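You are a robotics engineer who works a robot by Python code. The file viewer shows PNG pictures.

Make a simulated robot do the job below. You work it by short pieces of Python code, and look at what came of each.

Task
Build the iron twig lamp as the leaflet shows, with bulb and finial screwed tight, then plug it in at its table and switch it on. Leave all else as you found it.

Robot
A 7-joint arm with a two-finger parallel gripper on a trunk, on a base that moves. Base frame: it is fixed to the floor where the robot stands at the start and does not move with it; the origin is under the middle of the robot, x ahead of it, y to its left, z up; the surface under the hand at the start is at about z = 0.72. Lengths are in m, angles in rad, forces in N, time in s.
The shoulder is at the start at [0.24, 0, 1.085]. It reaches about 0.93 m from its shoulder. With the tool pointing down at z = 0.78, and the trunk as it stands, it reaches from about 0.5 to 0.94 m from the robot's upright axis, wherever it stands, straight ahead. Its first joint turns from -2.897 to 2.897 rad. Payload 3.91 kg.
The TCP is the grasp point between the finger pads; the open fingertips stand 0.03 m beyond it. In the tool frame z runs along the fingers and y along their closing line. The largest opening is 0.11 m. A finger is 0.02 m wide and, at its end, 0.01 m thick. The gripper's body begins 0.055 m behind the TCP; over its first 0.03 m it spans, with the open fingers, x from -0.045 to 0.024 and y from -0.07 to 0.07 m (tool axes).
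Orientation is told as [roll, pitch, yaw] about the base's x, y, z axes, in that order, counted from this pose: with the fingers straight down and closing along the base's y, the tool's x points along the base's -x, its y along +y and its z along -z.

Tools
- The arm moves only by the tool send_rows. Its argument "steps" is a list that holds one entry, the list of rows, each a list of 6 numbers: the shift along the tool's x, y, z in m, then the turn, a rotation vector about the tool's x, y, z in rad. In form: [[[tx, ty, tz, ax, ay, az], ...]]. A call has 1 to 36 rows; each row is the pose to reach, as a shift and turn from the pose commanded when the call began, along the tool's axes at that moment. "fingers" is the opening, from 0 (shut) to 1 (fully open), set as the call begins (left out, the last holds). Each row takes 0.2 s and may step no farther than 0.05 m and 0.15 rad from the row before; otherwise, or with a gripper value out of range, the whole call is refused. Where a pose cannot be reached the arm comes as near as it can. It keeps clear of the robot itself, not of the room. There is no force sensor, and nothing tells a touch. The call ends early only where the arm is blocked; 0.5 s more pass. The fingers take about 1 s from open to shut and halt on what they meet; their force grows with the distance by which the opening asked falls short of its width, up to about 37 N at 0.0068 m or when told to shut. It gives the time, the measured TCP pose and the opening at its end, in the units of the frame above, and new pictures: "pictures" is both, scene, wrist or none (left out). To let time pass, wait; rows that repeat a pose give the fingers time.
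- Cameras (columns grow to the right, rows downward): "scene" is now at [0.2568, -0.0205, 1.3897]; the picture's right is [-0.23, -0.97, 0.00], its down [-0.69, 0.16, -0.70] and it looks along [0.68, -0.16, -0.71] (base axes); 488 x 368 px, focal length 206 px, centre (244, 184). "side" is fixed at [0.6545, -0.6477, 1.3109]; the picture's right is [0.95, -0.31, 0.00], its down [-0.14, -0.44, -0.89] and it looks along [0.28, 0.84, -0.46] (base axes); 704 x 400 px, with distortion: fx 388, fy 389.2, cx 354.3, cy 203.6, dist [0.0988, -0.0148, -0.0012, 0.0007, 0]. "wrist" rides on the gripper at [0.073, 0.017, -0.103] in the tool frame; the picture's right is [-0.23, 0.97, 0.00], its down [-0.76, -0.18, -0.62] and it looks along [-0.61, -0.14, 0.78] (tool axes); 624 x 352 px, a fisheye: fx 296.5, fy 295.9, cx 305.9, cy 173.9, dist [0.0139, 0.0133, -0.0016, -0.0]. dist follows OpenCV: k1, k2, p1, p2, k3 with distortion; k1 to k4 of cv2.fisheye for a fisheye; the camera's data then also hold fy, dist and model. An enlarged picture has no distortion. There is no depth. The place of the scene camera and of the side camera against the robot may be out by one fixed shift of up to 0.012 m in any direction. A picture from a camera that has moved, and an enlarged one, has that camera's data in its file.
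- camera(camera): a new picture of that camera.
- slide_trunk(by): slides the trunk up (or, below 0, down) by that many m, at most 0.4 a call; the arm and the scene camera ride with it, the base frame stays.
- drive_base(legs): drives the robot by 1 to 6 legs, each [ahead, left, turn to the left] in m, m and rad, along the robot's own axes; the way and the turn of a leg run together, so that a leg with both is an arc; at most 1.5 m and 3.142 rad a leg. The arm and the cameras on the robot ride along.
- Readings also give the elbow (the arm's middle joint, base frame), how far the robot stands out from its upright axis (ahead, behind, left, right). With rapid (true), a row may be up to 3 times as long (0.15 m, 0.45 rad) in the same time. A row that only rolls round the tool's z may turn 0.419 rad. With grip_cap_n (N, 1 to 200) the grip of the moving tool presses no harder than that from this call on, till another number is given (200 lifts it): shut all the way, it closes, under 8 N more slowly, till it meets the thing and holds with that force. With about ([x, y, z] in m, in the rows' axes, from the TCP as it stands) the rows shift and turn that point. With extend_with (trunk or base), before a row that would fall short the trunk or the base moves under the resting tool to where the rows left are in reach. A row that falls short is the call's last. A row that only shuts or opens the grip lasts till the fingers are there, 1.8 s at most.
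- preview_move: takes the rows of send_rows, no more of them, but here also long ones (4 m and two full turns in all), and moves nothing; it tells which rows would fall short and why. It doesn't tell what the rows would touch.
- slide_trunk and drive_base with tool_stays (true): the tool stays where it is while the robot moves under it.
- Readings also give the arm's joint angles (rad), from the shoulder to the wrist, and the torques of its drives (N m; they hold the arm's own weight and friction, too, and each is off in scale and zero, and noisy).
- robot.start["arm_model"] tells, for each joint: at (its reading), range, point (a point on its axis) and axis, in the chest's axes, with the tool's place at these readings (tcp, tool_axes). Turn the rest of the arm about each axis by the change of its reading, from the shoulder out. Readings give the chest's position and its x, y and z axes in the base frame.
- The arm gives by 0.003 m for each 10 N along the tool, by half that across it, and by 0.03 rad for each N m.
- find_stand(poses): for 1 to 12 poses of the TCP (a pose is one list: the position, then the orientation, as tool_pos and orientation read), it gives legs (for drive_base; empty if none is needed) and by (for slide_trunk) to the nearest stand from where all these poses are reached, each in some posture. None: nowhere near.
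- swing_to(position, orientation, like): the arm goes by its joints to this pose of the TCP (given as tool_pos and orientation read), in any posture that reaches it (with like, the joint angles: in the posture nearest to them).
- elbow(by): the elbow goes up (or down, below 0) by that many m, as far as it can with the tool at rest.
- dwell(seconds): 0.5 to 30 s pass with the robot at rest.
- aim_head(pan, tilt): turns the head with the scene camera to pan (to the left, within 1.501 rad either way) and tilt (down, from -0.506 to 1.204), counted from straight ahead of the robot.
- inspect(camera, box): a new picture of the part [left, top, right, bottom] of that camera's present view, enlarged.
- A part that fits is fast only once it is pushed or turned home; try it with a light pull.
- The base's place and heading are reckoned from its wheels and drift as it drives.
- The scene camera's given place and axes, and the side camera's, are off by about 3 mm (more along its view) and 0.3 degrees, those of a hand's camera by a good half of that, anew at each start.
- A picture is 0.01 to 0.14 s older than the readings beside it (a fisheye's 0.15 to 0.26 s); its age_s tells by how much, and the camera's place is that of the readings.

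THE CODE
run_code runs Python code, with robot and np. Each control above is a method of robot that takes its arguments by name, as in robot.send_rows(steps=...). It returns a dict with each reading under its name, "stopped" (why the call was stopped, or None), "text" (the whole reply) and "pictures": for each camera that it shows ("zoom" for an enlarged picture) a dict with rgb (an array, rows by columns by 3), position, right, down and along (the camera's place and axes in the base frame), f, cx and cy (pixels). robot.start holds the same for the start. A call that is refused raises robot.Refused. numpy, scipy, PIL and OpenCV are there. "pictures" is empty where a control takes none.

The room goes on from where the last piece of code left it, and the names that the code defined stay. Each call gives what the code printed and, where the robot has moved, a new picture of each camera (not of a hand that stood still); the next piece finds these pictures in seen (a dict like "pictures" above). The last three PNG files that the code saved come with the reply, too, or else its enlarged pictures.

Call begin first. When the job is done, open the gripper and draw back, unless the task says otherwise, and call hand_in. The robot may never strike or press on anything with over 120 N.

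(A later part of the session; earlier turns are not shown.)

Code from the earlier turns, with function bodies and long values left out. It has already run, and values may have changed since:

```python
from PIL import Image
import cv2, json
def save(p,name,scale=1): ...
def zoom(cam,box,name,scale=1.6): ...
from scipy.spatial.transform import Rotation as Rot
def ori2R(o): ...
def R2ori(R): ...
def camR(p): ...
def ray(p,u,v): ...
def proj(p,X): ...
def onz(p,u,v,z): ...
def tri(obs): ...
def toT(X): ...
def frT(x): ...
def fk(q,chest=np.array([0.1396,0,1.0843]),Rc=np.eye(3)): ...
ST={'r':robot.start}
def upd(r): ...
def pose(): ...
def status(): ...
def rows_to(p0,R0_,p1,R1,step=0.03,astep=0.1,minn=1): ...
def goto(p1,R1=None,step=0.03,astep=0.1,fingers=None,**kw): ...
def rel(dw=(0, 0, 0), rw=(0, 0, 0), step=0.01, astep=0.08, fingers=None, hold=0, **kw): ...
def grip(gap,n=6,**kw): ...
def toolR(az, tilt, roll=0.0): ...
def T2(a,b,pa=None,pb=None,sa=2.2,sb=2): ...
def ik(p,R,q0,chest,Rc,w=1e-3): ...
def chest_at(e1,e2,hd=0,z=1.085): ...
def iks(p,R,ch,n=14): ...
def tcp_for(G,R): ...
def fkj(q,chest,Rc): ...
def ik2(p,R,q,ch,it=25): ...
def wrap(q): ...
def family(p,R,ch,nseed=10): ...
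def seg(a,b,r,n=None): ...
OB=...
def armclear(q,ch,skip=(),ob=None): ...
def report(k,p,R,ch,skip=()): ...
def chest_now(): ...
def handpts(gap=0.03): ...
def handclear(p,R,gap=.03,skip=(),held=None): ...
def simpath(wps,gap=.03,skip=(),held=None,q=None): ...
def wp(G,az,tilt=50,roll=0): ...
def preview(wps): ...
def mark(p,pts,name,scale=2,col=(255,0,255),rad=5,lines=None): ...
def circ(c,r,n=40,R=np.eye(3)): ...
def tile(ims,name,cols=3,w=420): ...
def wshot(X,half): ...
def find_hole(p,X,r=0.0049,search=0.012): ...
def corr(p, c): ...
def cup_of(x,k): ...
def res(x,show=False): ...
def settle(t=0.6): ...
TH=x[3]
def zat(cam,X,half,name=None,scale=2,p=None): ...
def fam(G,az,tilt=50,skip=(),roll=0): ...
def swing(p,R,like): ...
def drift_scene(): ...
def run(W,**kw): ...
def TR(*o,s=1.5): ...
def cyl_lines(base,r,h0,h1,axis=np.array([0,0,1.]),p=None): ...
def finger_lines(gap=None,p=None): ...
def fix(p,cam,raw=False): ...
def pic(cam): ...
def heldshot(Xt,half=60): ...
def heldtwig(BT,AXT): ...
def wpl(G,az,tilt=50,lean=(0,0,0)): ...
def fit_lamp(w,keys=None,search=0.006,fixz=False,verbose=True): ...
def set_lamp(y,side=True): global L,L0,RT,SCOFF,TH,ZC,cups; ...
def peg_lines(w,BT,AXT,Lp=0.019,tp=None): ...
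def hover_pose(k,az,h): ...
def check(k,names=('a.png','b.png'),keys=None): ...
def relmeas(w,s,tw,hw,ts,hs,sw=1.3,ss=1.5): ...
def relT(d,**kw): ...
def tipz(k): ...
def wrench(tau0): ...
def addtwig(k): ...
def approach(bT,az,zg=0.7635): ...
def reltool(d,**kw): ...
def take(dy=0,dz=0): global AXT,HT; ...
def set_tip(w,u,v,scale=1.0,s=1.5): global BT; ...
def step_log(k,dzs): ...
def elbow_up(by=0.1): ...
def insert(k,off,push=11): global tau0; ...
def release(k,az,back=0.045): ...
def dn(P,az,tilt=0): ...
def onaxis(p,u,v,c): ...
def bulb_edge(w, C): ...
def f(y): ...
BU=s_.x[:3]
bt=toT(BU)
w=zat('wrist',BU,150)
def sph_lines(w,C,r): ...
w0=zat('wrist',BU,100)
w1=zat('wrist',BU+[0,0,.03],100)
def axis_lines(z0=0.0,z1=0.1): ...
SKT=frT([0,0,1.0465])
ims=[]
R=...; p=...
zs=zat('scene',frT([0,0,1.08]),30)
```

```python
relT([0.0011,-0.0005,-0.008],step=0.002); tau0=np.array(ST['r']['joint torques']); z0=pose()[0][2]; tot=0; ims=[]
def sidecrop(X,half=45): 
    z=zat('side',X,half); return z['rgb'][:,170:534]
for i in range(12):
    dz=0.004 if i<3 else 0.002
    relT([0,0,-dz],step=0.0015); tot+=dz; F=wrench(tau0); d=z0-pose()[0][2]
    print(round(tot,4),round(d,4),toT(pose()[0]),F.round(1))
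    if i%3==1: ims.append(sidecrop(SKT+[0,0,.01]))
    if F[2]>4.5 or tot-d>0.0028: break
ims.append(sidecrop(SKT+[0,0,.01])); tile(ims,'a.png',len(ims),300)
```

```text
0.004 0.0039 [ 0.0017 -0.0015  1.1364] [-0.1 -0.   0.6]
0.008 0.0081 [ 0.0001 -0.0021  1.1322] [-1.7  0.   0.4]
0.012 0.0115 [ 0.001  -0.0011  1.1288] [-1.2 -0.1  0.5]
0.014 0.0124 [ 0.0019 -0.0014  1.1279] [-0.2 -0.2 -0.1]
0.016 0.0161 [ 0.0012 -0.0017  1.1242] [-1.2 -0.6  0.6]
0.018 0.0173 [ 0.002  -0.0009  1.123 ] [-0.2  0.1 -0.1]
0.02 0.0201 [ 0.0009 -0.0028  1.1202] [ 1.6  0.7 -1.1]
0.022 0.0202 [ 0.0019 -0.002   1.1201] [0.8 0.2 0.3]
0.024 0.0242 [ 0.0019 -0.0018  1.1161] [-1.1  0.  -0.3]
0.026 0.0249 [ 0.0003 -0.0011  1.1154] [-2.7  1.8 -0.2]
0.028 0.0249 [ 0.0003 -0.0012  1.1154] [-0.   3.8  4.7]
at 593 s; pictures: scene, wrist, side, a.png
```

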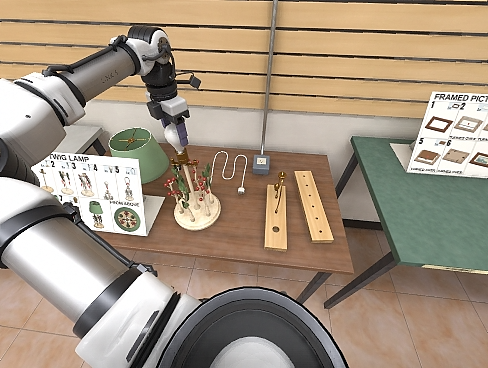

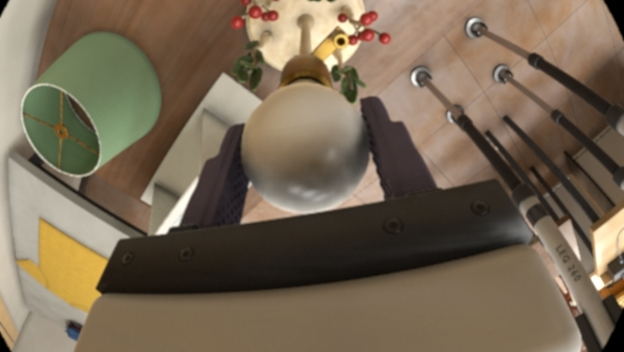

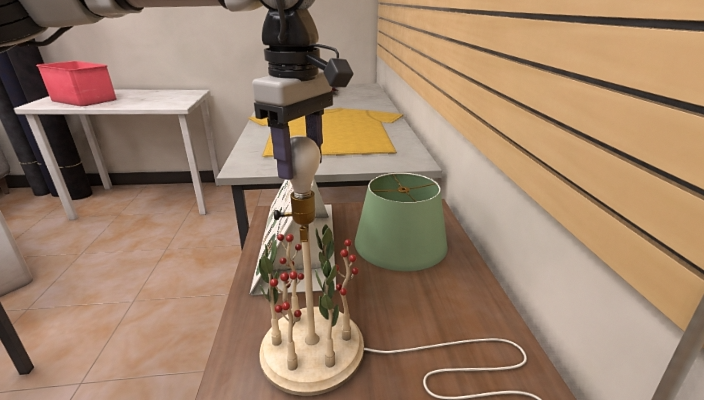

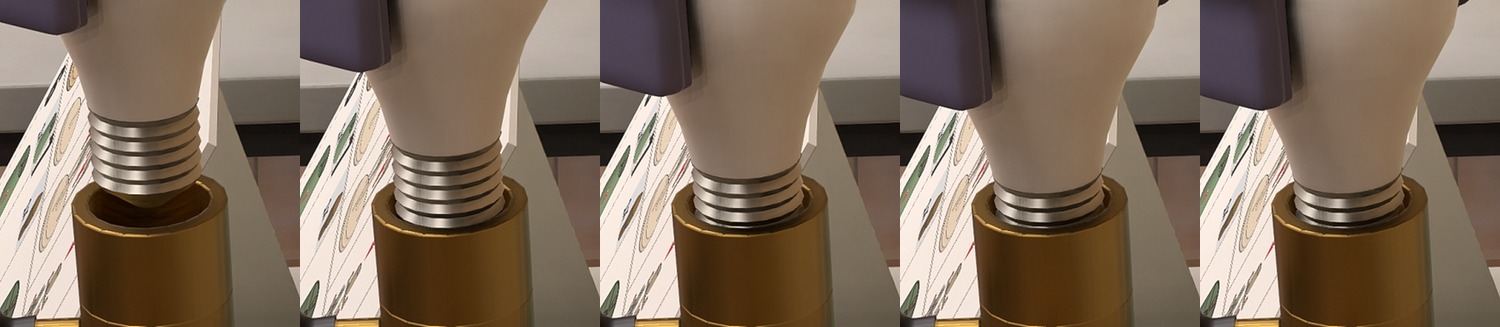

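```python
def baseshot(): 
    return robot.inspect(camera='side',box=[250,295,375,400])['pictures']['zoom']['rgb']
REF={'im':baseshot()}
def lampshift():
    im=cv2.cvtColor(baseshot(),cv2.COLOR_RGB2GRAY).astype(np.float32); ref=cv2.cvtColor(REF['im'],cv2.COLOR_RGB2GRAY).astype(np.float32); out=[]
    for (u,v) in ((213,165),(275,255),(420,245)):
        t=ref[v-30:v+35,u-28:u+28]; m=cv2.matchTemplate(im[v-70:v+75,u-68:u+68],t,cv2.TM_CCOEFF_NORMED); j=np.unravel_index(m.argmax(),m.shape); out.append((int(j[1]-40),int(j[0]-40)))
    return out
def turn(a,dz,about=(0,0,0),astep=0.1):
    n=max(1,int(np.ceil(abs(a)/astep)))
    rows=[[0,0,float(dz*(i+1)/n),0,0,float(a*(i+1)/n)] for i in range(n)]
    r=upd(robot.send_rows(steps=[rows],about=list(map(float,about)))); settle(0.5); return r
def screw(total,step=0.4,pitch=0.0036,about=(0,0,0),tmax=0.35,tau7=None):
    done=0
    while done<total-1e-6:
        q7=ST['r']['joint angles'][6]; a=min(step,total-done,2.93-q7)
        if a<0.05: print('joint end'); return 'end'
        R_0=pose()[1]; r=turn(a,pitch*a/2/np.pi,about); done+=a
        got=Rot.from_matrix(R_0.T@pose()[1]).as_rotvec()[2]; t7=ST['r']['joint torques'][6]; ls=lampshift()
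        print('turn %.2f got %.3f'%(done,got),'q7 %.2f tau7 %.2f'%(ST['r']['joint angles'][6],t7),toT(pose()[0]),wrench(tau0).round(1),ls)
        if r['stopped'] or abs(t7)>tmax or max(abs(x_) for l_ in ls for x_ in l_)>3: return 'tight?'
    return 'done'
print(screw(2.8,about=(-0.001,0,0)))
tile([sidecrop(SKT+[0,0,.01])],'a.png',1,400)
```

```text
turn 0.40 got 0.393 q7 -2.40 tau7 -0.06 [-0.     -0.0014  1.1151] [6.2 5.7 4.2] [(0, 0), (0, 0), (0, 0)]
turn 0.80 got 0.401 q7 -2.01 tau7 -0.03 [ 0.0012 -0.0017  1.1133] [3.1 4.8 3.3] [(0, 0), (0, 0), (0, 0)]
turn 1.20 got 0.400 q7 -1.61 tau7 -0.02 [ 0.0009 -0.0018  1.1131] [2.8 5.  3. ] [(0, 0), (0, 0), (0, 0)]
turn 1.60 got 0.405 q7 -1.22 tau7 -0.02 [-0.0003 -0.0007  1.1133] [9.9 6.5 2. ] [(0, 0), (0, 0), (0, 0)]
turn 2.00 got 0.394 q7 -0.83 tau7 0.03 [-0.0003 -0.0006  1.113 ] [5.8 6.4 2.8] [(0, 0), (0, 0), (0, 0)]
turn 2.40 got 0.403 q7 -0.43 tau7 0.02 [-0.0004 -0.001   1.1135] [7.7 6.1 1.5] [(0, 0), (0, 0), (0, 0)]
turn 2.80 got 0.399 q7 -0.04 tau7 -0.03 [-0.0005 -0.0007  1.1132] [10.2  8.4  2.5] [(0, 0), (0, 0), (0, 0)]
done
at 605 s; pictures: scene, wrist, side, a.png
```

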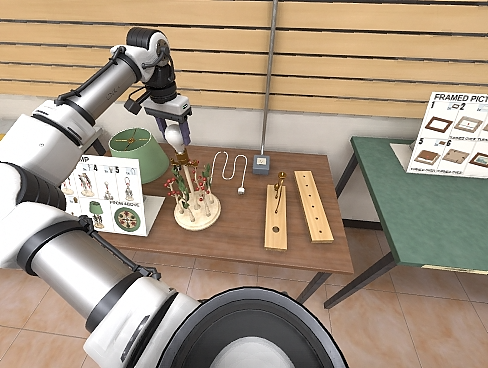

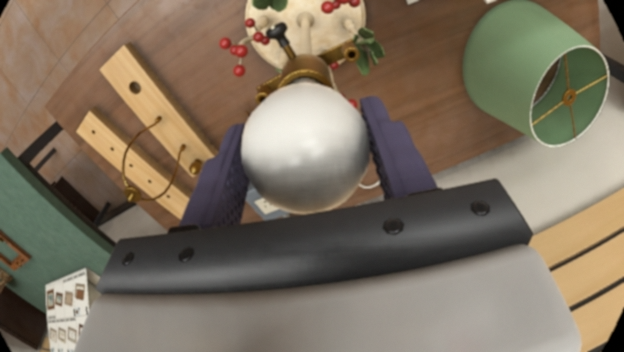

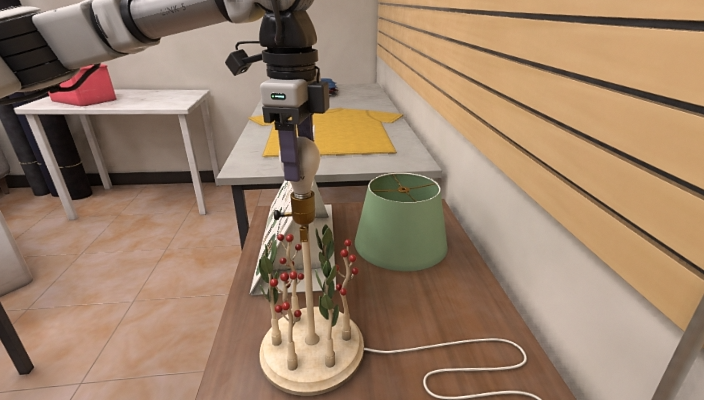

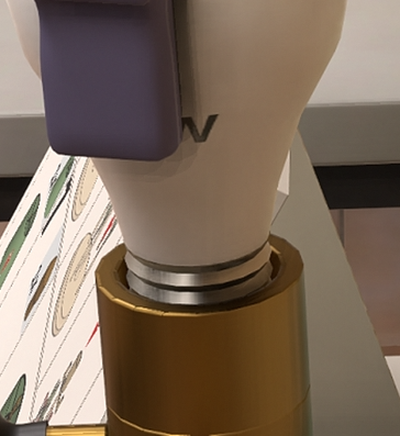

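```python
relT([0.0007,0.001,0],step=0.001); print(wrench(tau0).round(1))
print(screw(3.0,about=(-0.0005,0,0)))
tile([sidecrop(SKT+[0,0,.01])],'a.png',1,400)
```

```text
[8.4 6.8 2.4]
turn 0.40 got 0.406 q7 0.38 tau7 -0.02 [-0.0004  0.0001  1.1138] [5.2 4.9 3.2] [(0, 0), (0, 0), (0, 0)]
turn 0.80 got 0.397 q7 0.78 tau7 -0.04 [-0.0001  0.0004  1.1135] [8.3 6.1 2.8] [(0, 0), (0, 0), (0, 0)]
turn 1.20 got 0.398 q7 1.18 tau7 0.02 [0.0006 0.0003 1.1125] [7.6 4.6 1.2] [(0, 0), (0, 0), (0, 0)]
turn 1.60 got 0.403 q7 1.58 tau7 -0.08 [0.001  0.0002 1.1123] [8.4 4.7 0.4] [(0, 0), (0, 0), (0, 0)]
turn 2.00 got 0.401 q7 1.98 tau7 0.03 [0.0012 0.0001 1.112 ] [7.  4.2 1.8] [(0, 0), (0, 0), (0, 0)]
turn 2.40 got 0.395 q7 2.37 tau7 -0.01 [0.0015 0.0002 1.1115] [9.4 4.8 2.8] [(0, 0), (0, 0), (0, 0)]
turn 2.80 got 0.403 q7 2.77 tau7 0.03 [ 0.0016 -0.      1.1112] [9.7 5.2 3.8] [(0, 0), (0, 0), (0, 0)]
turn 2.96 got 0.159 q7 2.93 tau7 -0.01 [ 0.0017 -0.0001  1.1111] [10.1  5.   1.3] [(0, 0), (0, 0), (0, 0)]
joint end
end
at 618 s; pictures: scene, wrist, side, a.png
```

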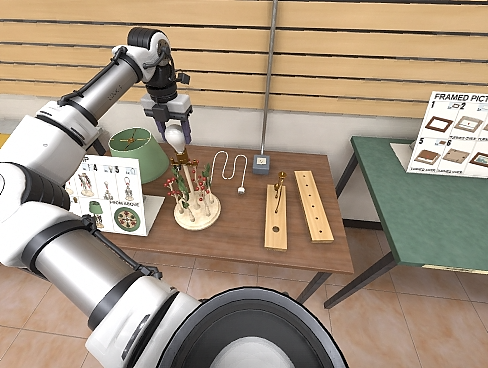

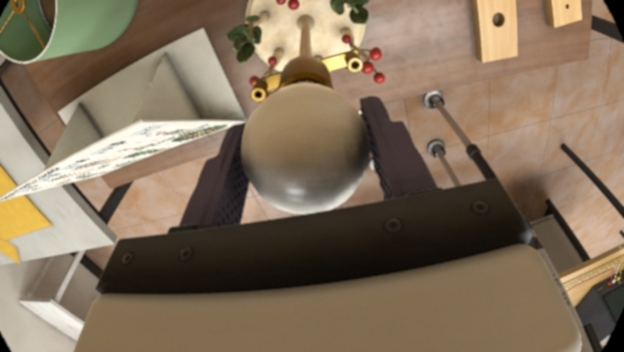

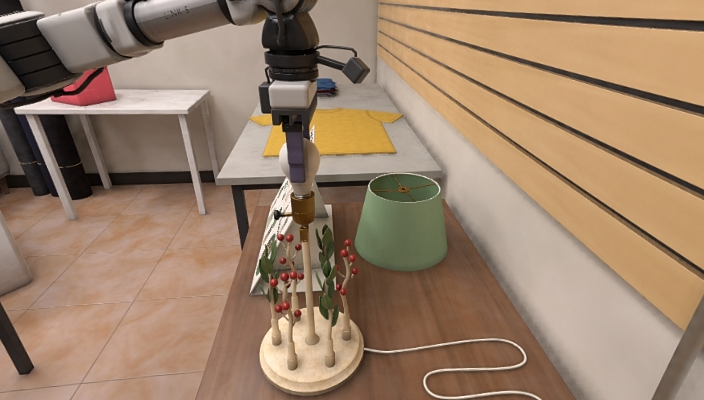

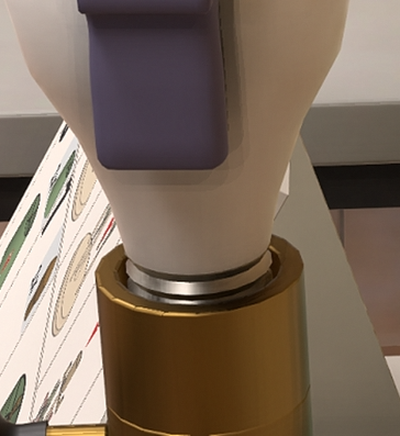

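```python
def rewind(to=-2.8):
    a=to-ST['r']['joint angles'][6]; n=int(np.ceil(abs(a)/0.3))
    r=upd(robot.send_rows(steps=[[[0,0,0,0,0,float(a*(i+1)/n)] for i in range(n)]])); settle()
relT([0,0,0.0015],step=0.001); grip(0.085,6); settle(); print(toT(pose()[0]))
rewind(); status()
p,R=pose(); Rv=Rot.align_vectors([[0,0,-1]],[R[:,2]])[0].as_matrix()@R
goto(frT([0.0005,-0.0002,1.1115]),Rv,step=0.002); settle(); status()
tau0=np.array(ST['r']['joint torques'])
grip(0.066,3); grip(0,8,grip_cap_n=15); settle(); print(ST['r']['finger_gap'],toT(pose()[0]),wrench(tau0))
relT([0,0,-0.001],step=0.001)
print(screw(5.8,step=0.3,pitch=0.004))
tile([sidecrop(SKT+[0,0,.01])],'a.png',1,400)
```

```text
[0.0014 0.002  1.1122]
t 627.0 T [ 0.0015 -0.0004  1.1108] z_tool(T) [ 0.0032 -0.0024 -1.    ] x_tool(T) [ 0.8027 -0.5964  0.004 ] gap 0.0846 
 q [-1.274, 1.925, 1.546, 1.525, -1.925, -1.607, -2.751] tau [-0.11, 16.73, -8.74, -2.8, -0.06, 0.07, 0.04] elbowT [-0.355   0.0531  1.288 ] chest z 1.1633
t 628.0 T [0.0012 0.0002 1.1117] z_tool(T) [ 0.0032 -0.0024 -1.    ] x_tool(T) [ 0.8027 -0.5964  0.004 ] gap 0.0846 
 q [-1.276, 1.927, 1.545, 1.529, -1.927, -1.607, -2.751] tau [0.01, 16.54, -8.52, -2.9, -0.01, 0.12, 0.01] elbowT [-0.3567  0.0575  1.2922] chest z 1.1633
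0.0582 [0.0011 0.     1.1118] [ 1.4015  0.2588 -1.0378]
turn 0.30 got 0.302 q7 -2.46 tau7 0.05 [ 0.001  -0.0001  1.1116] [3.5 1.4 1.1] [(0, 0), (0, 0), (0, 0)]
turn 0.60 got 0.296 q7 -2.17 tau7 0.01 [ 0.0009 -0.      1.1114] [ 3.5 -0.2  1.2] [(0, 0), (0, 0), (0, 0)]
turn 0.90 got 0.302 q7 -1.87 tau7 0.03 [ 0.0009 -0.0001  1.1112] [3.7 1.4 1. ] [(0, 0), (0, 0), (0, 0)]
turn 1.20 got 0.297 q7 -1.58 tau7 -0.07 [ 0.0004 -0.0003  1.1107] [5.9 0.5 0.5] [(0, 0), (0, 0), (0, 0)]
turn 1.50 got 0.306 q7 -1.28 tau7 0.03 [ 0.0004 -0.0003  1.1106] [5.9 1.8 0.9] [(0, 0), (0, 0), (0, 0)]
turn 1.80 got 0.295 q7 -0.99 tau7 -0.01 [ 0.0005 -0.0003  1.1104] [1.2 1.2 0.7] [(0, 0), (0, 0), (0, 0)]
turn 2.10 got 0.300 q7 -0.69 tau7 -0.09 [ 0.0004 -0.0001  1.1102] [4.9 0.2 0.9] [(0, 0), (0, 0), (0, 0)]
turn 2.40 got 0.301 q7 -0.40 tau7 0.01 [-0.0002 -0.0001  1.1104] [7.1 3.  0.9] [(0, 0), (0, 0), (0, 0)]
turn 2.70 got 0.302 q7 -0.10 tau7 0.00 [-0.0003  0.      1.1103] [10.   4.1  0.5] [(0, 0), (0, 0), (0, 0)]
turn 3.00 got 0.300 q7 0.20 tau7 0.00 [-0.0003  0.      1.1101] [9.7 4.3 0.1] [(0, 0), (0, 0), (0, 0)]
turn 3.30 got 0.302 q7 0.51 tau7 0.03 [ 0.0006 -0.0001  1.1097] [9.1 3.7 0.1] [(0, 0), (0, 0), (0, 0)]
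turn 3.60 got 0.296 q7 0.80 tau7 0.14 [0.0007 0.     1.1095] [ 9.6  3.7 -0.1] [(0, 0), (0, 0), (0, 0)]
turn 3.90 got 0.290 q7 1.09 tau7 0.32 [ 0.0004 -0.0007  1.1079] [ 7.8  4.8 -2.4] [(0, 0), (0, 0), (0, 0)]
turn 4.20 got 0.299 q7 1.40 tau7 0.33 [0.001  0.0007 1.1093] [ 6.3  4.8 -2.1] [(0, 0), (0, 0), (0, 0)]
turn 4.50 got 0.302 q7 1.69 tau7 0.35 [0.001  0.0006 1.1095] [ 7.5  4.2 -2.5] [(0, 0), (0, 0), (0, 0)]
turn 4.80 got 0.300 q7 1.99 tau7 0.29 [0.0012 0.0008 1.1093] [ 8.   4.3 -0.4] [(0, 0), (0, 0), (0, 0)]
turn 5.10 got 0.301 q7 2.29 tau7 0.29 [0.0013 0.0008 1.1092] [ 9.1  2.9 -2.9] [(0, 0), (0, 0), (0, 0)]
turn 5.40 got 0.301 q7 2.59 tau7 0.32 [0.0012 0.0008 1.1089] [ 8.   2.2 -0.3] [(0, 0), (0, 0), (0, 0)]
turn 5.70 got 0.297 q7 2.88 tau7 0.37 [0.0002 0.0002 1.1076] [12.1  3.5 -1.6] [(0, 0), (0, 0), (0, 0)]
tight?
at 661 s; pictures: scene, wrist, side, a.png
```

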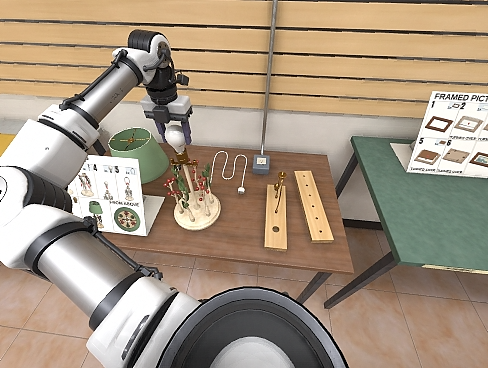

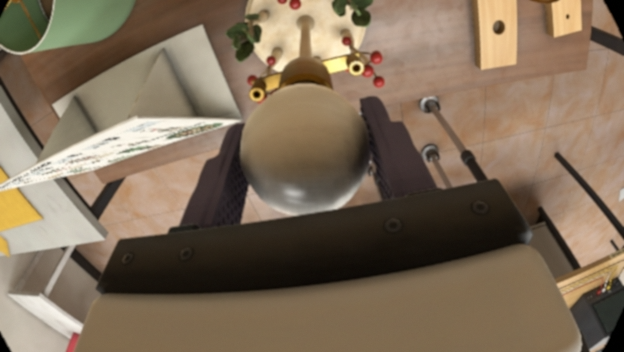

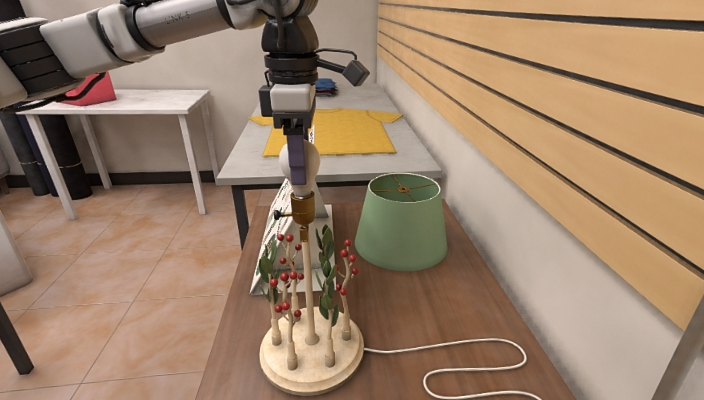

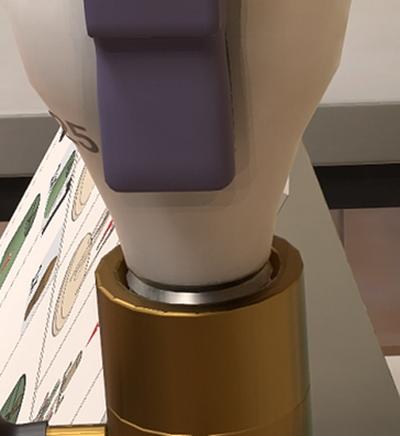

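```python
grip(0.085,6); settle(); rewind(-1.95)
p,R=pose(); Rv=Rot.align_vectors([[0,0,-1]],[R[:,2]])[0].as_matrix()@R
goto(frT([0.0005,0.0002,1.109]),Rv,step=0.002); settle(); status()
tau0=np.array(ST['r']['joint torques'])
def bulbshot(): return zat('side',frT([0,0,1.075]),40)['rgb'][:,150:554]
ims=[bulbshot()]
grip(0.066,3); grip(0,8,grip_cap_n=24); settle(); print(ST['r']['finger_gap'],toT(pose()[0]),wrench(tau0))
for i in range(8):
    R_0=pose()[1]; turn(0.04,0,astep=0.02); got=Rot.from_matrix(R_0.T@pose()[1]).as_rotvec()[2]; t7=ST['r']['joint torques'][6]; ls=lampshift()
    print(i,'got %.3f tau7 %.2f'%(got,t7),ls)
    if i in (1,3,5,7): ims.append(bulbshot())
    if t7>0.6 or max(abs(x_) for l_ in ls for x_ in l_)>1: break
ims.append(bulbshot()); tile(ims,'a.png',3,404)
```

```text
t 669.2 T [0.0006 0.0005 1.1082] z_tool(T) [-0.0001  0.001  -1.    ] x_tool(T) [ 0.0747 -0.9972 -0.001 ] gap 0.0856 
 q [-1.274, 1.92, 1.545, 1.532, -1.916, -1.607, -1.899] tau [-0.27, 16.91, -9.05, -2.72, -0.07, 0.1, 0.03] elbowT [-0.3543  0.056   1.2874] chest z 1.1619
0.0583 [0.0002 0.     1.1078] [-5.2332 -1.1269  0.9363]
0 got 0.012 tau7 0.74 [(0, 0), (0, 0), (0, 0)]
at 675 s; pictures: scene, wrist, side, a.png
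```

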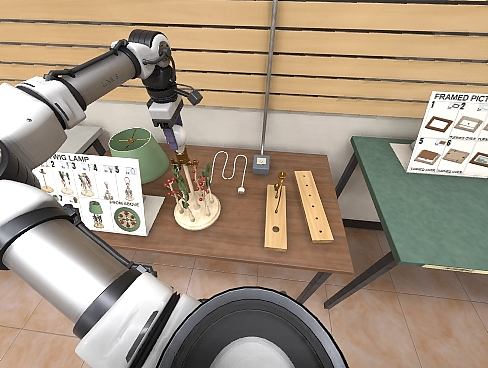

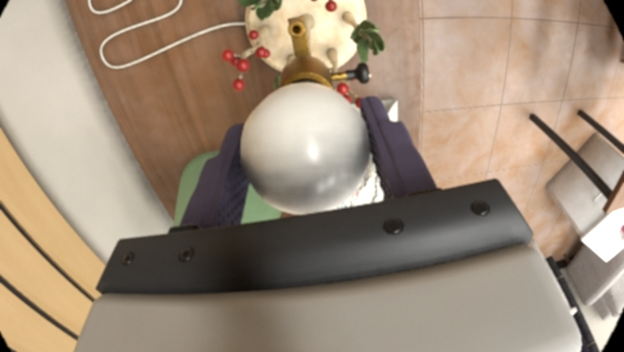

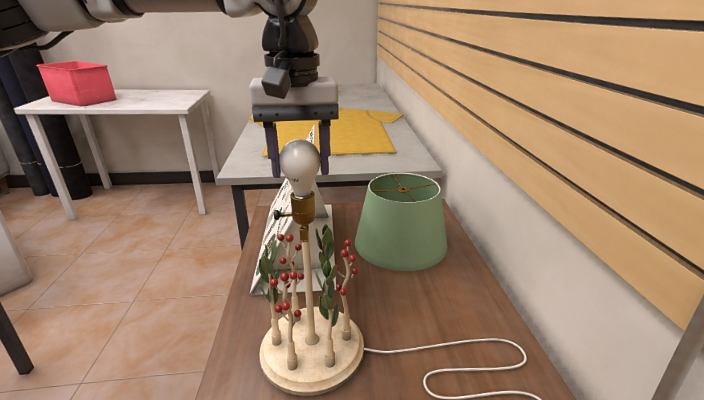

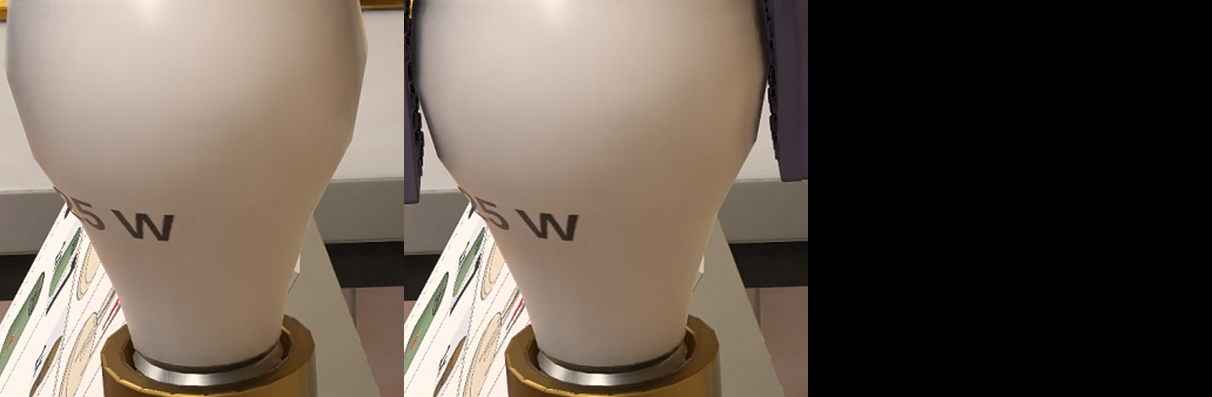

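```python
turn(-0.03,0,astep=0.02); grip(0.09,6,grip_cap_n=200); settle()
relT([0,0,0.075],step=0.015)
OB['sock']=np.r_[OB['sock'],seg([0,0,1.07],[0,0,1.103],.031)]
print(lampshift())
W=[dn([0.0,-0.15,1.18],40),dn([0.045,-0.327,1.08],0),dn([0.04,-0.327,1.0],0)]
simpath(W,gap=.09); run(W)
HP=frT([0.054,-0.327,.923]); HV=[zat('wrist',HP-[0,0,.05],110)]
for az in (80,-80):
    if az<0: run([dn([0.05,-0.327,1.0],0)],astep=0.14)
    run([dn([0.054,-0.327-0.015*np.sign(az),1.0],az)],astep=0.14); HV.append(zat('wrist',HP-[0,0,.05],110))
for w,n in zip(HV,'abc'): mark(w,[HP],n+'.png',1.6)
```

```text
[(0, 0), (0, 0), (0, 0)]
wp [-0.   -0.15  1.18] True arm 0.113 sock hand 0.034 sock lim 0.15 j2 [-1.1   1.97  1.35  1.64 -1.99 -1.74 -1.3 ] elb [-0.31  0.02  1.31]
wp [ 0.045 -0.327  1.08 ] True arm 0.148 sock hand 0.098 sock lim 0.21 j2 [-0.69  1.82  1.49  1.63 -1.83 -1.63 -0.94] elb [-0.2  -0.06  1.25]
wp [ 0.04  -0.327  1.   ] True arm 0.122 sock hand 0.051 harp lim 0.36 j2 [-0.7   1.73  1.6   1.7  -1.72 -1.52 -0.97] elb [-0.19 -0.05  1.22]
t 686.7 T [ 0.0397 -0.3265  1.001 ] z_tool(T) [ 0.001 -0.006 -1.   ] x_tool(T) [-1.     -0.0016 -0.001 ] gap 0.0901 
 q [-0.709, 1.719, 1.595, 1.702, -1.717, -1.522, -0.976] tau [-0.26, 17.15, -9.62, -1.1, -0.04, -0.01, -0.01] elbowT [-0.1913 -0.0464  1.2131] chest z 1.1617
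arm clear 0.121 sock
t 689.9 T [ 0.0551 -0.3417  0.9992] z_tool(T) [-0.0031 -0.0005 -1.    ] x_tool(T) [-0.1763 -0.9843  0.001 ] gap 0.0901 
 q [-0.641, 1.782, 1.669, 1.625, -1.78, -1.464, -2.342] tau [-0.08, 16.57, -9.36, -1.57, -0.06, 0.09, 0.04] elbowT [-0.1817 -0.0695  1.2376] chest z 1.1646
arm clear 0.125 harp
t 692.8 T [ 0.0504 -0.3279  1.0004] z_tool(T) [-0.002  0.001 -1.   ] x_tool(T) [-1.     -0.0016  0.002 ] gap 0.0901 
 q [-0.688, 1.709, 1.597, 1.658, -1.709, -1.534, -0.953] tau [-0.05, 17.0, -9.27, -1.14, -0.07, 0.06, -0.06] elbowT [-0.1888 -0.0559  1.2156] chest z 1.1658
arm clear 0.118 sock
t 695.9 T [ 0.0536 -0.311   0.9989] z_tool(T) [-0.0012  0.0008 -1.    ] x_tool(T) [-0.1764  0.9843  0.001 ] gap 0.0901 
 q [-0.714, 1.674, 1.559, 1.649, -1.674, -1.576, 0.475] tau [0.02, 16.99, -9.28, -1.15, -0.01, 0.06, -0.03] elbowT [-0.19   -0.0492  1.1973] chest z 1.1636
arm clear 0.115 sock
at 696 s; pictures: scene, wrist, side, a.png, b.png, c.png
```

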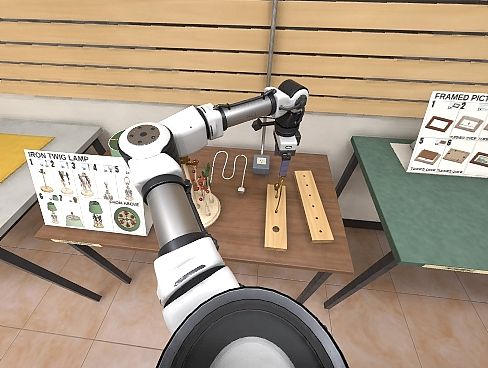

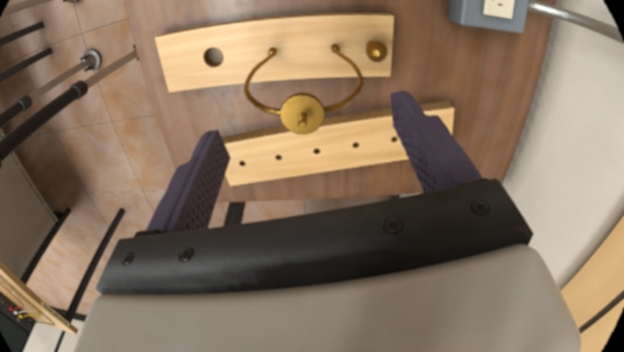

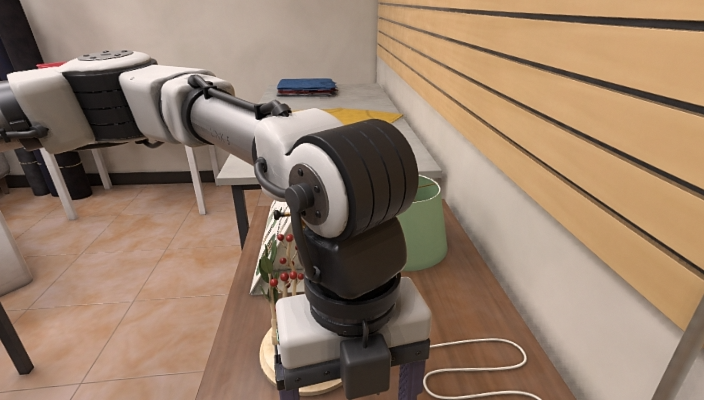

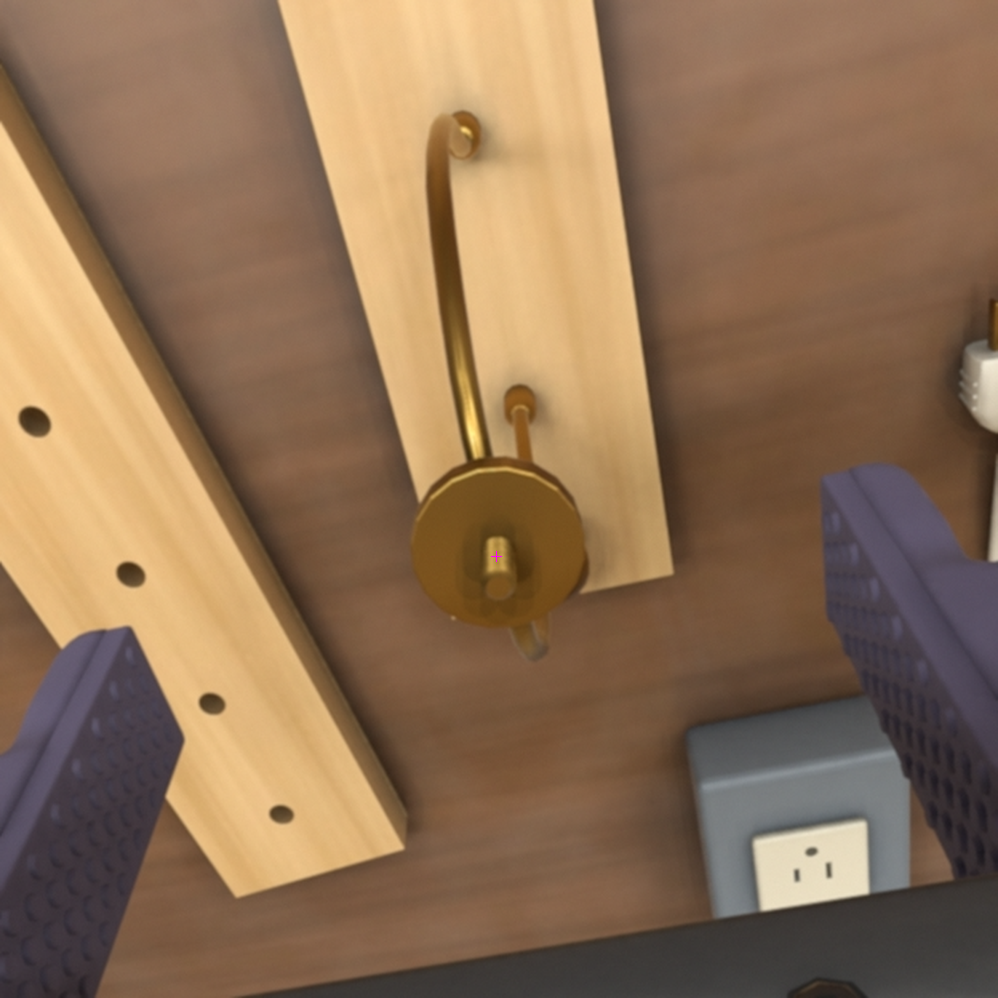

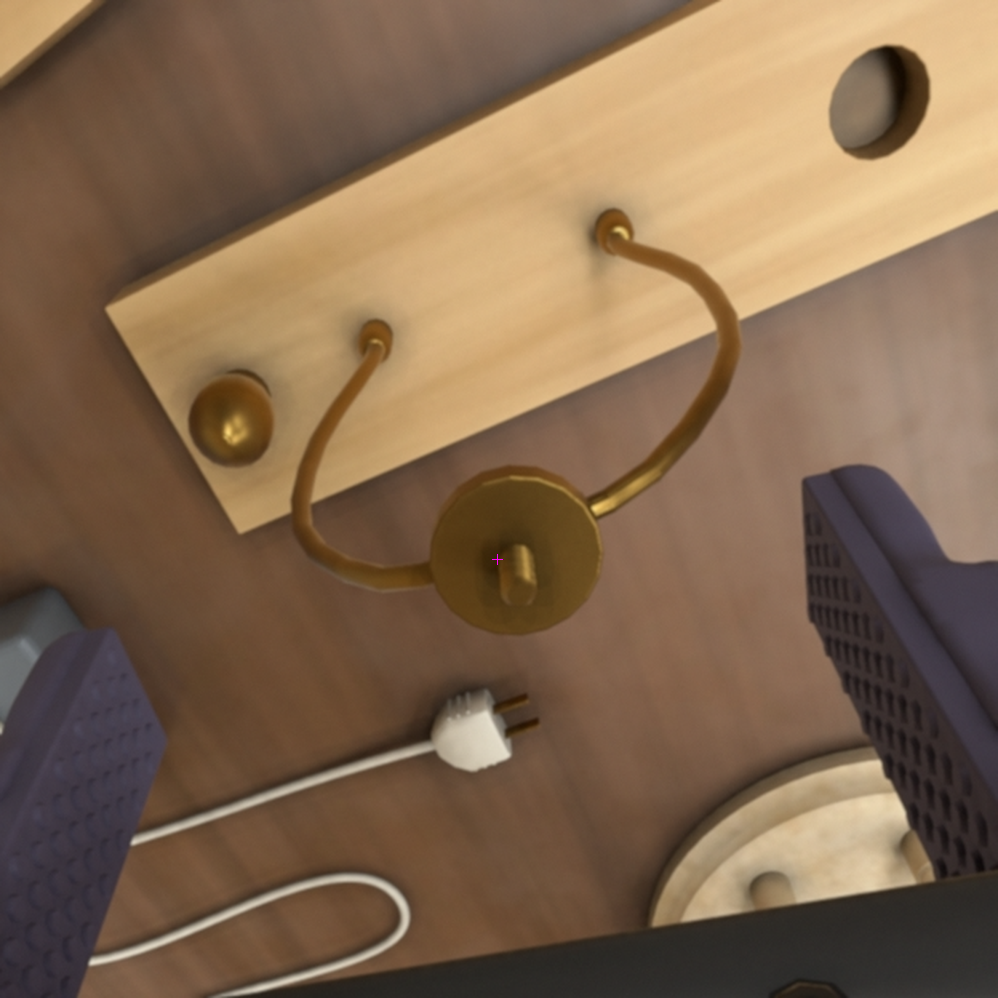

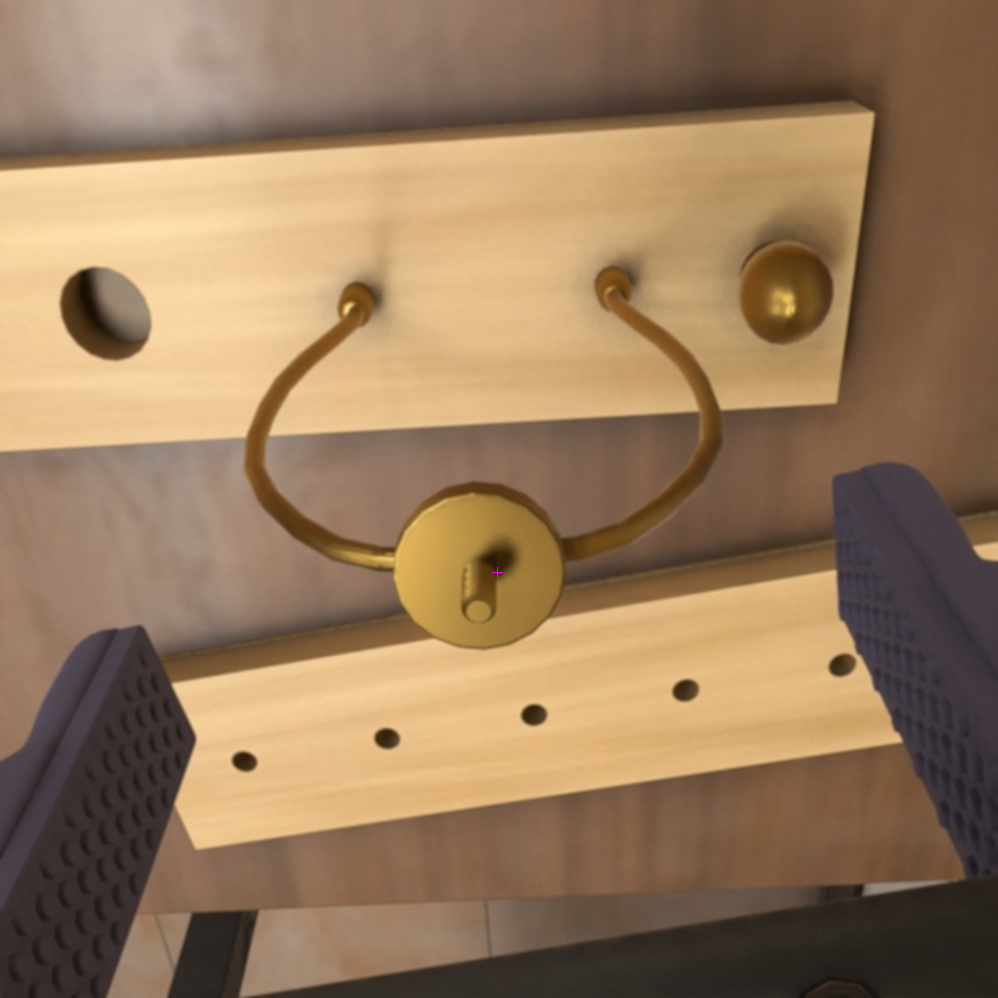

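```python
a,b,c=HV
HP=TR((a,498,549),(b,517,555),(c,480,571),s=1.6)
HS=TR((a,500,586),(b,519,591),(c,478,609),s=1.6)
HF=TR((a,464,141),(b,615,237),(c,355,308),s=1.6); HB=TR((a,520,411),(b,375,346),(c,612,292),s=1.6)
FN=TR((b,231,422),(c,786,295),s=1.6)
print('span',np.linalg.norm(HF-HB),'mid',toT((HF+HB)/2),'dir',np.arctan2(*(HB-HF)[[1,0]])-TH)
print('plate dia',np.linalg.norm(onz(c,394/1.6,571/1.6,HP[2])-onz(c,566/1.6,571/1.6,HP[2])),'stud dia',np.linalg.norm(onz(c,462/1.6,609/1.6,HS[2])-onz(c,495/1.6,609/1.6,HS[2])))
print('finial dia',np.linalg.norm(onz(c,740/1.6,295/1.6,FN[2])-onz(c,832/1.6,295/1.6,FN[2])))
zs=zat('scene',HP-[0,0,.08],40,'a.png',2)
```

```text
[ 0.0512 -0.3263  0.924 ] [0.001, 0.0008, 0.0004]
[ 0.0512 -0.3263  0.9373] [0.0011, 0.0008, 0.0005]
[ 0.0135 -0.3261  0.7543] [0.0009, 0.0005, 0.0008]
[ 0.0886 -0.3262  0.7536] [0.001, 0.0004, 0.0011]
[ 0.1361 -0.3264  0.7637] [0.0003, 0.0003]
span 0.07509497434646357 mid [ 0.0511 -0.3262  0.7539] dir -0.0015677824985834143
plate dia 0.029872404981466944 stud dia 0.005428835282092491
finial dia 0.0259180371695343
at 696 s; pictures: a.png
```

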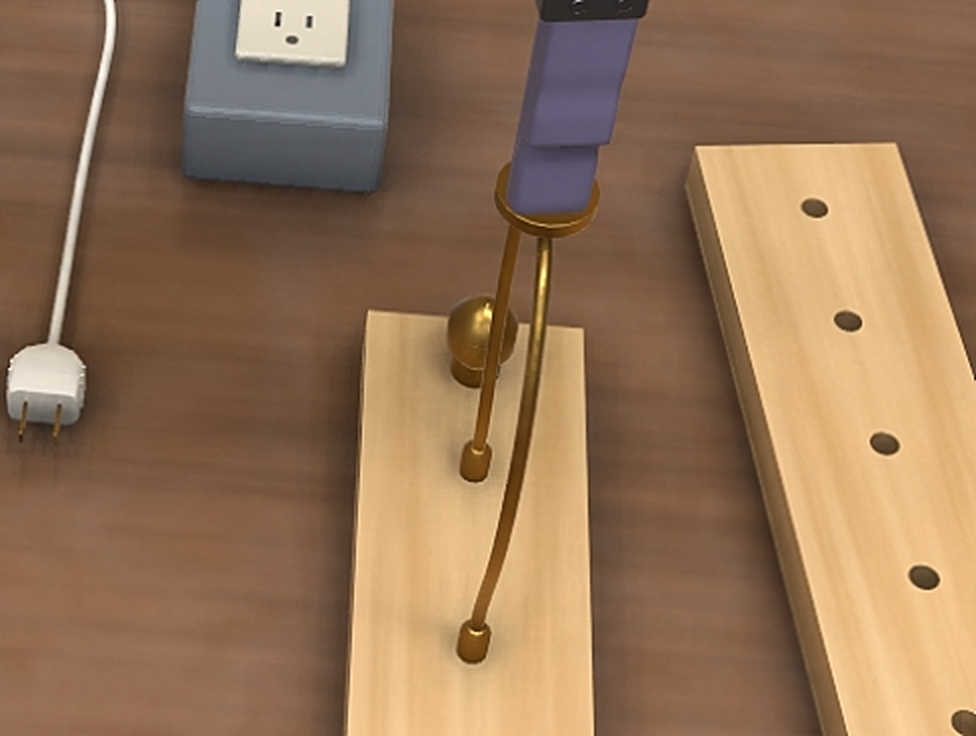

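```python
run([dn([0.0512,-0.3263,1.0],0)],astep=0.14); grip(0.045,5)
run([dn([0.0512,-0.3263,0.936],0)],step=0.012); run([dn([0.0512,-0.3263,0.936],0)])
w=zat('wrist',HP,100); mark(w,[HP,HS],'a.png',1.5,lines=[circ(HP,.015)]+finger_lines(p=w))
p,R=pose(); print(R.T@(HP-p)); zat('scene',HP,30,'b.png',1.7)
```

```text
t 698.8 T [ 0.0507 -0.3265  1.0008] z_tool(T) [ 0.001  0.001 -1.   ] x_tool(T) [-1.      0.0024 -0.001 ] gap 0.0901 
 q [-0.688, 1.707, 1.597, 1.656, -1.703, -1.532, -0.946] tau [0.35, 16.72, -9.38, -1.3, 0.01, 0.09, 0.01] elbowT [-0.1894 -0.0506  1.214 ] chest z 1.1665
arm clear 0.119 sock
t 703.3 T [ 0.0501 -0.3258  0.9356] z_tool(T) [ 0.001  0.001 -1.   ] x_tool(T) [-1.      0.0024 -0.001 ] gap 0.0446 
 q [-0.681, 1.653, 1.691, 1.663, -1.641, -1.442, -0.955] tau [0.08, 16.89, -9.55, -0.79, -0.08, -0.02, 0.0] elbowT [-0.1876 -0.0549  1.1869] chest z 1.1592
arm clear 0.061 harp
t 704.4 T [ 0.0514 -0.3274  0.935 ] z_tool(T) [ 0.001  0.001 -1.   ] x_tool(T) [-1.      0.0024 -0.001 ] gap 0.0446 
 q [-0.675, 1.651, 1.691, 1.656, -1.641, -1.443, -0.953] tau [-0.18, 17.26, -9.36, -0.85, -0.03, 0.05, -0.02] elbowT [-0.183  -0.0543  1.1845] chest z 1.1592
arm clear 0.060 harp
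[0.0002 0.001  0.011 ]
at 704 s; pictures: scene, wrist, side, a.png, b.png
```

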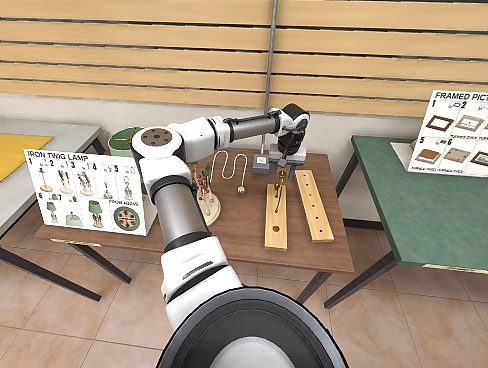

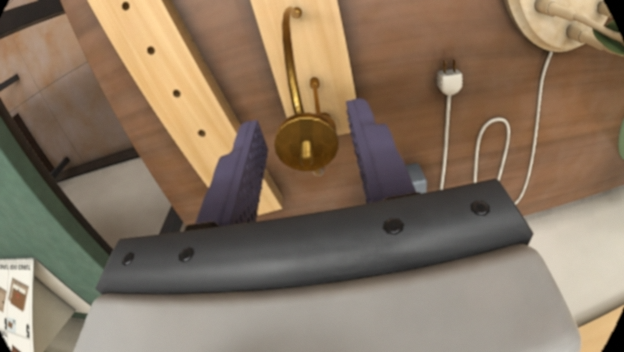

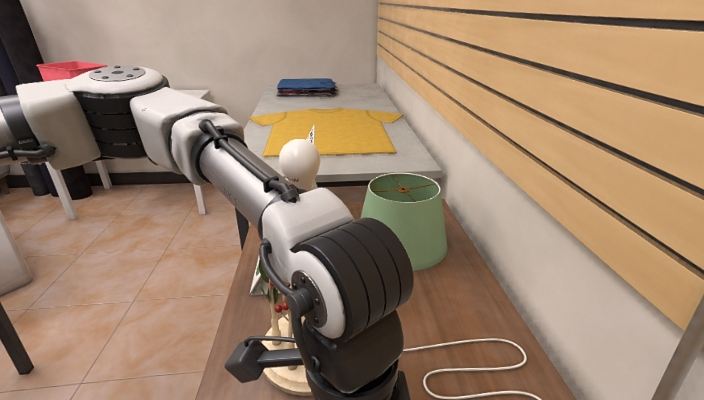

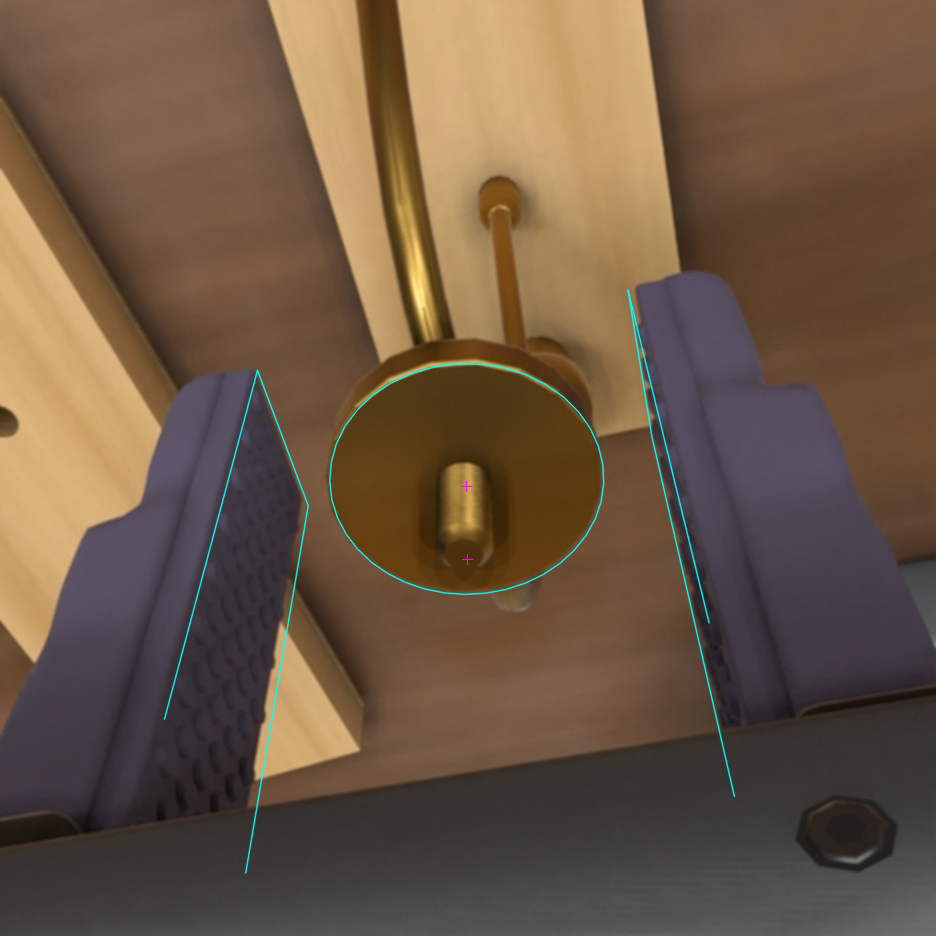

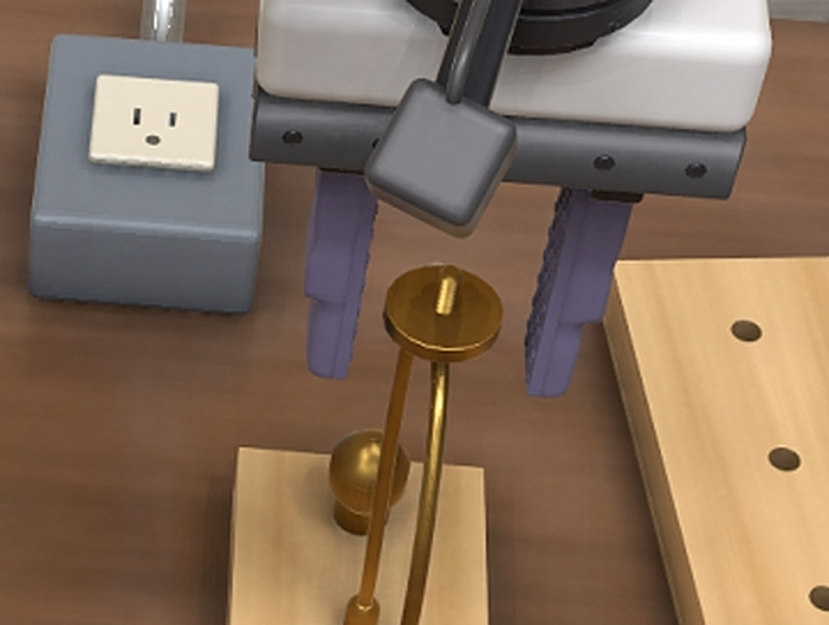

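```python
reltool([0,0.0007,0]); grip(0.036,3); grip(0,8,grip_cap_n=200); settle(); print(ST['r']['finger_gap'])
p,R=pose(); HFt=R.T@(frT([0.0132,-0.3263,.742])-p); HBt=R.T@(frT([0.0892,-0.3263,.742])-p); print(HFt,HBt)
rel([0,0,0.035],step=0.003); settle(); status()
p,R=pose(); w=zat('wrist',p+R@((HFt+HBt)/2),70); mark(w,[p+R@HFt,p+R@HBt],'a.png',1.5)
zat('scene',p+R@((HFt+HBt)/2),28,'b.png',2)
```

```text
0.0288
[ 0.0401 -0.0018  0.1937] [-0.0359 -0.0016  0.1937]
t 712.9 T [ 0.0527 -0.3254  0.9725] z_tool(T) [ 0.001  0.001 -1.   ] x_tool(T) [-1.      0.0024 -0.001 ] gap 0.0288 
 q [-0.684, 1.686, 1.634, 1.656, -1.681, -1.497, -0.946] tau [0.16, 17.11, -9.8, -1.07, -0.02, 0.06, -0.07] elbowT [-0.1893 -0.0536  1.199 ] chest z 1.1592
at 713 s; pictures: scene, wrist, side, a.png, b.png
```

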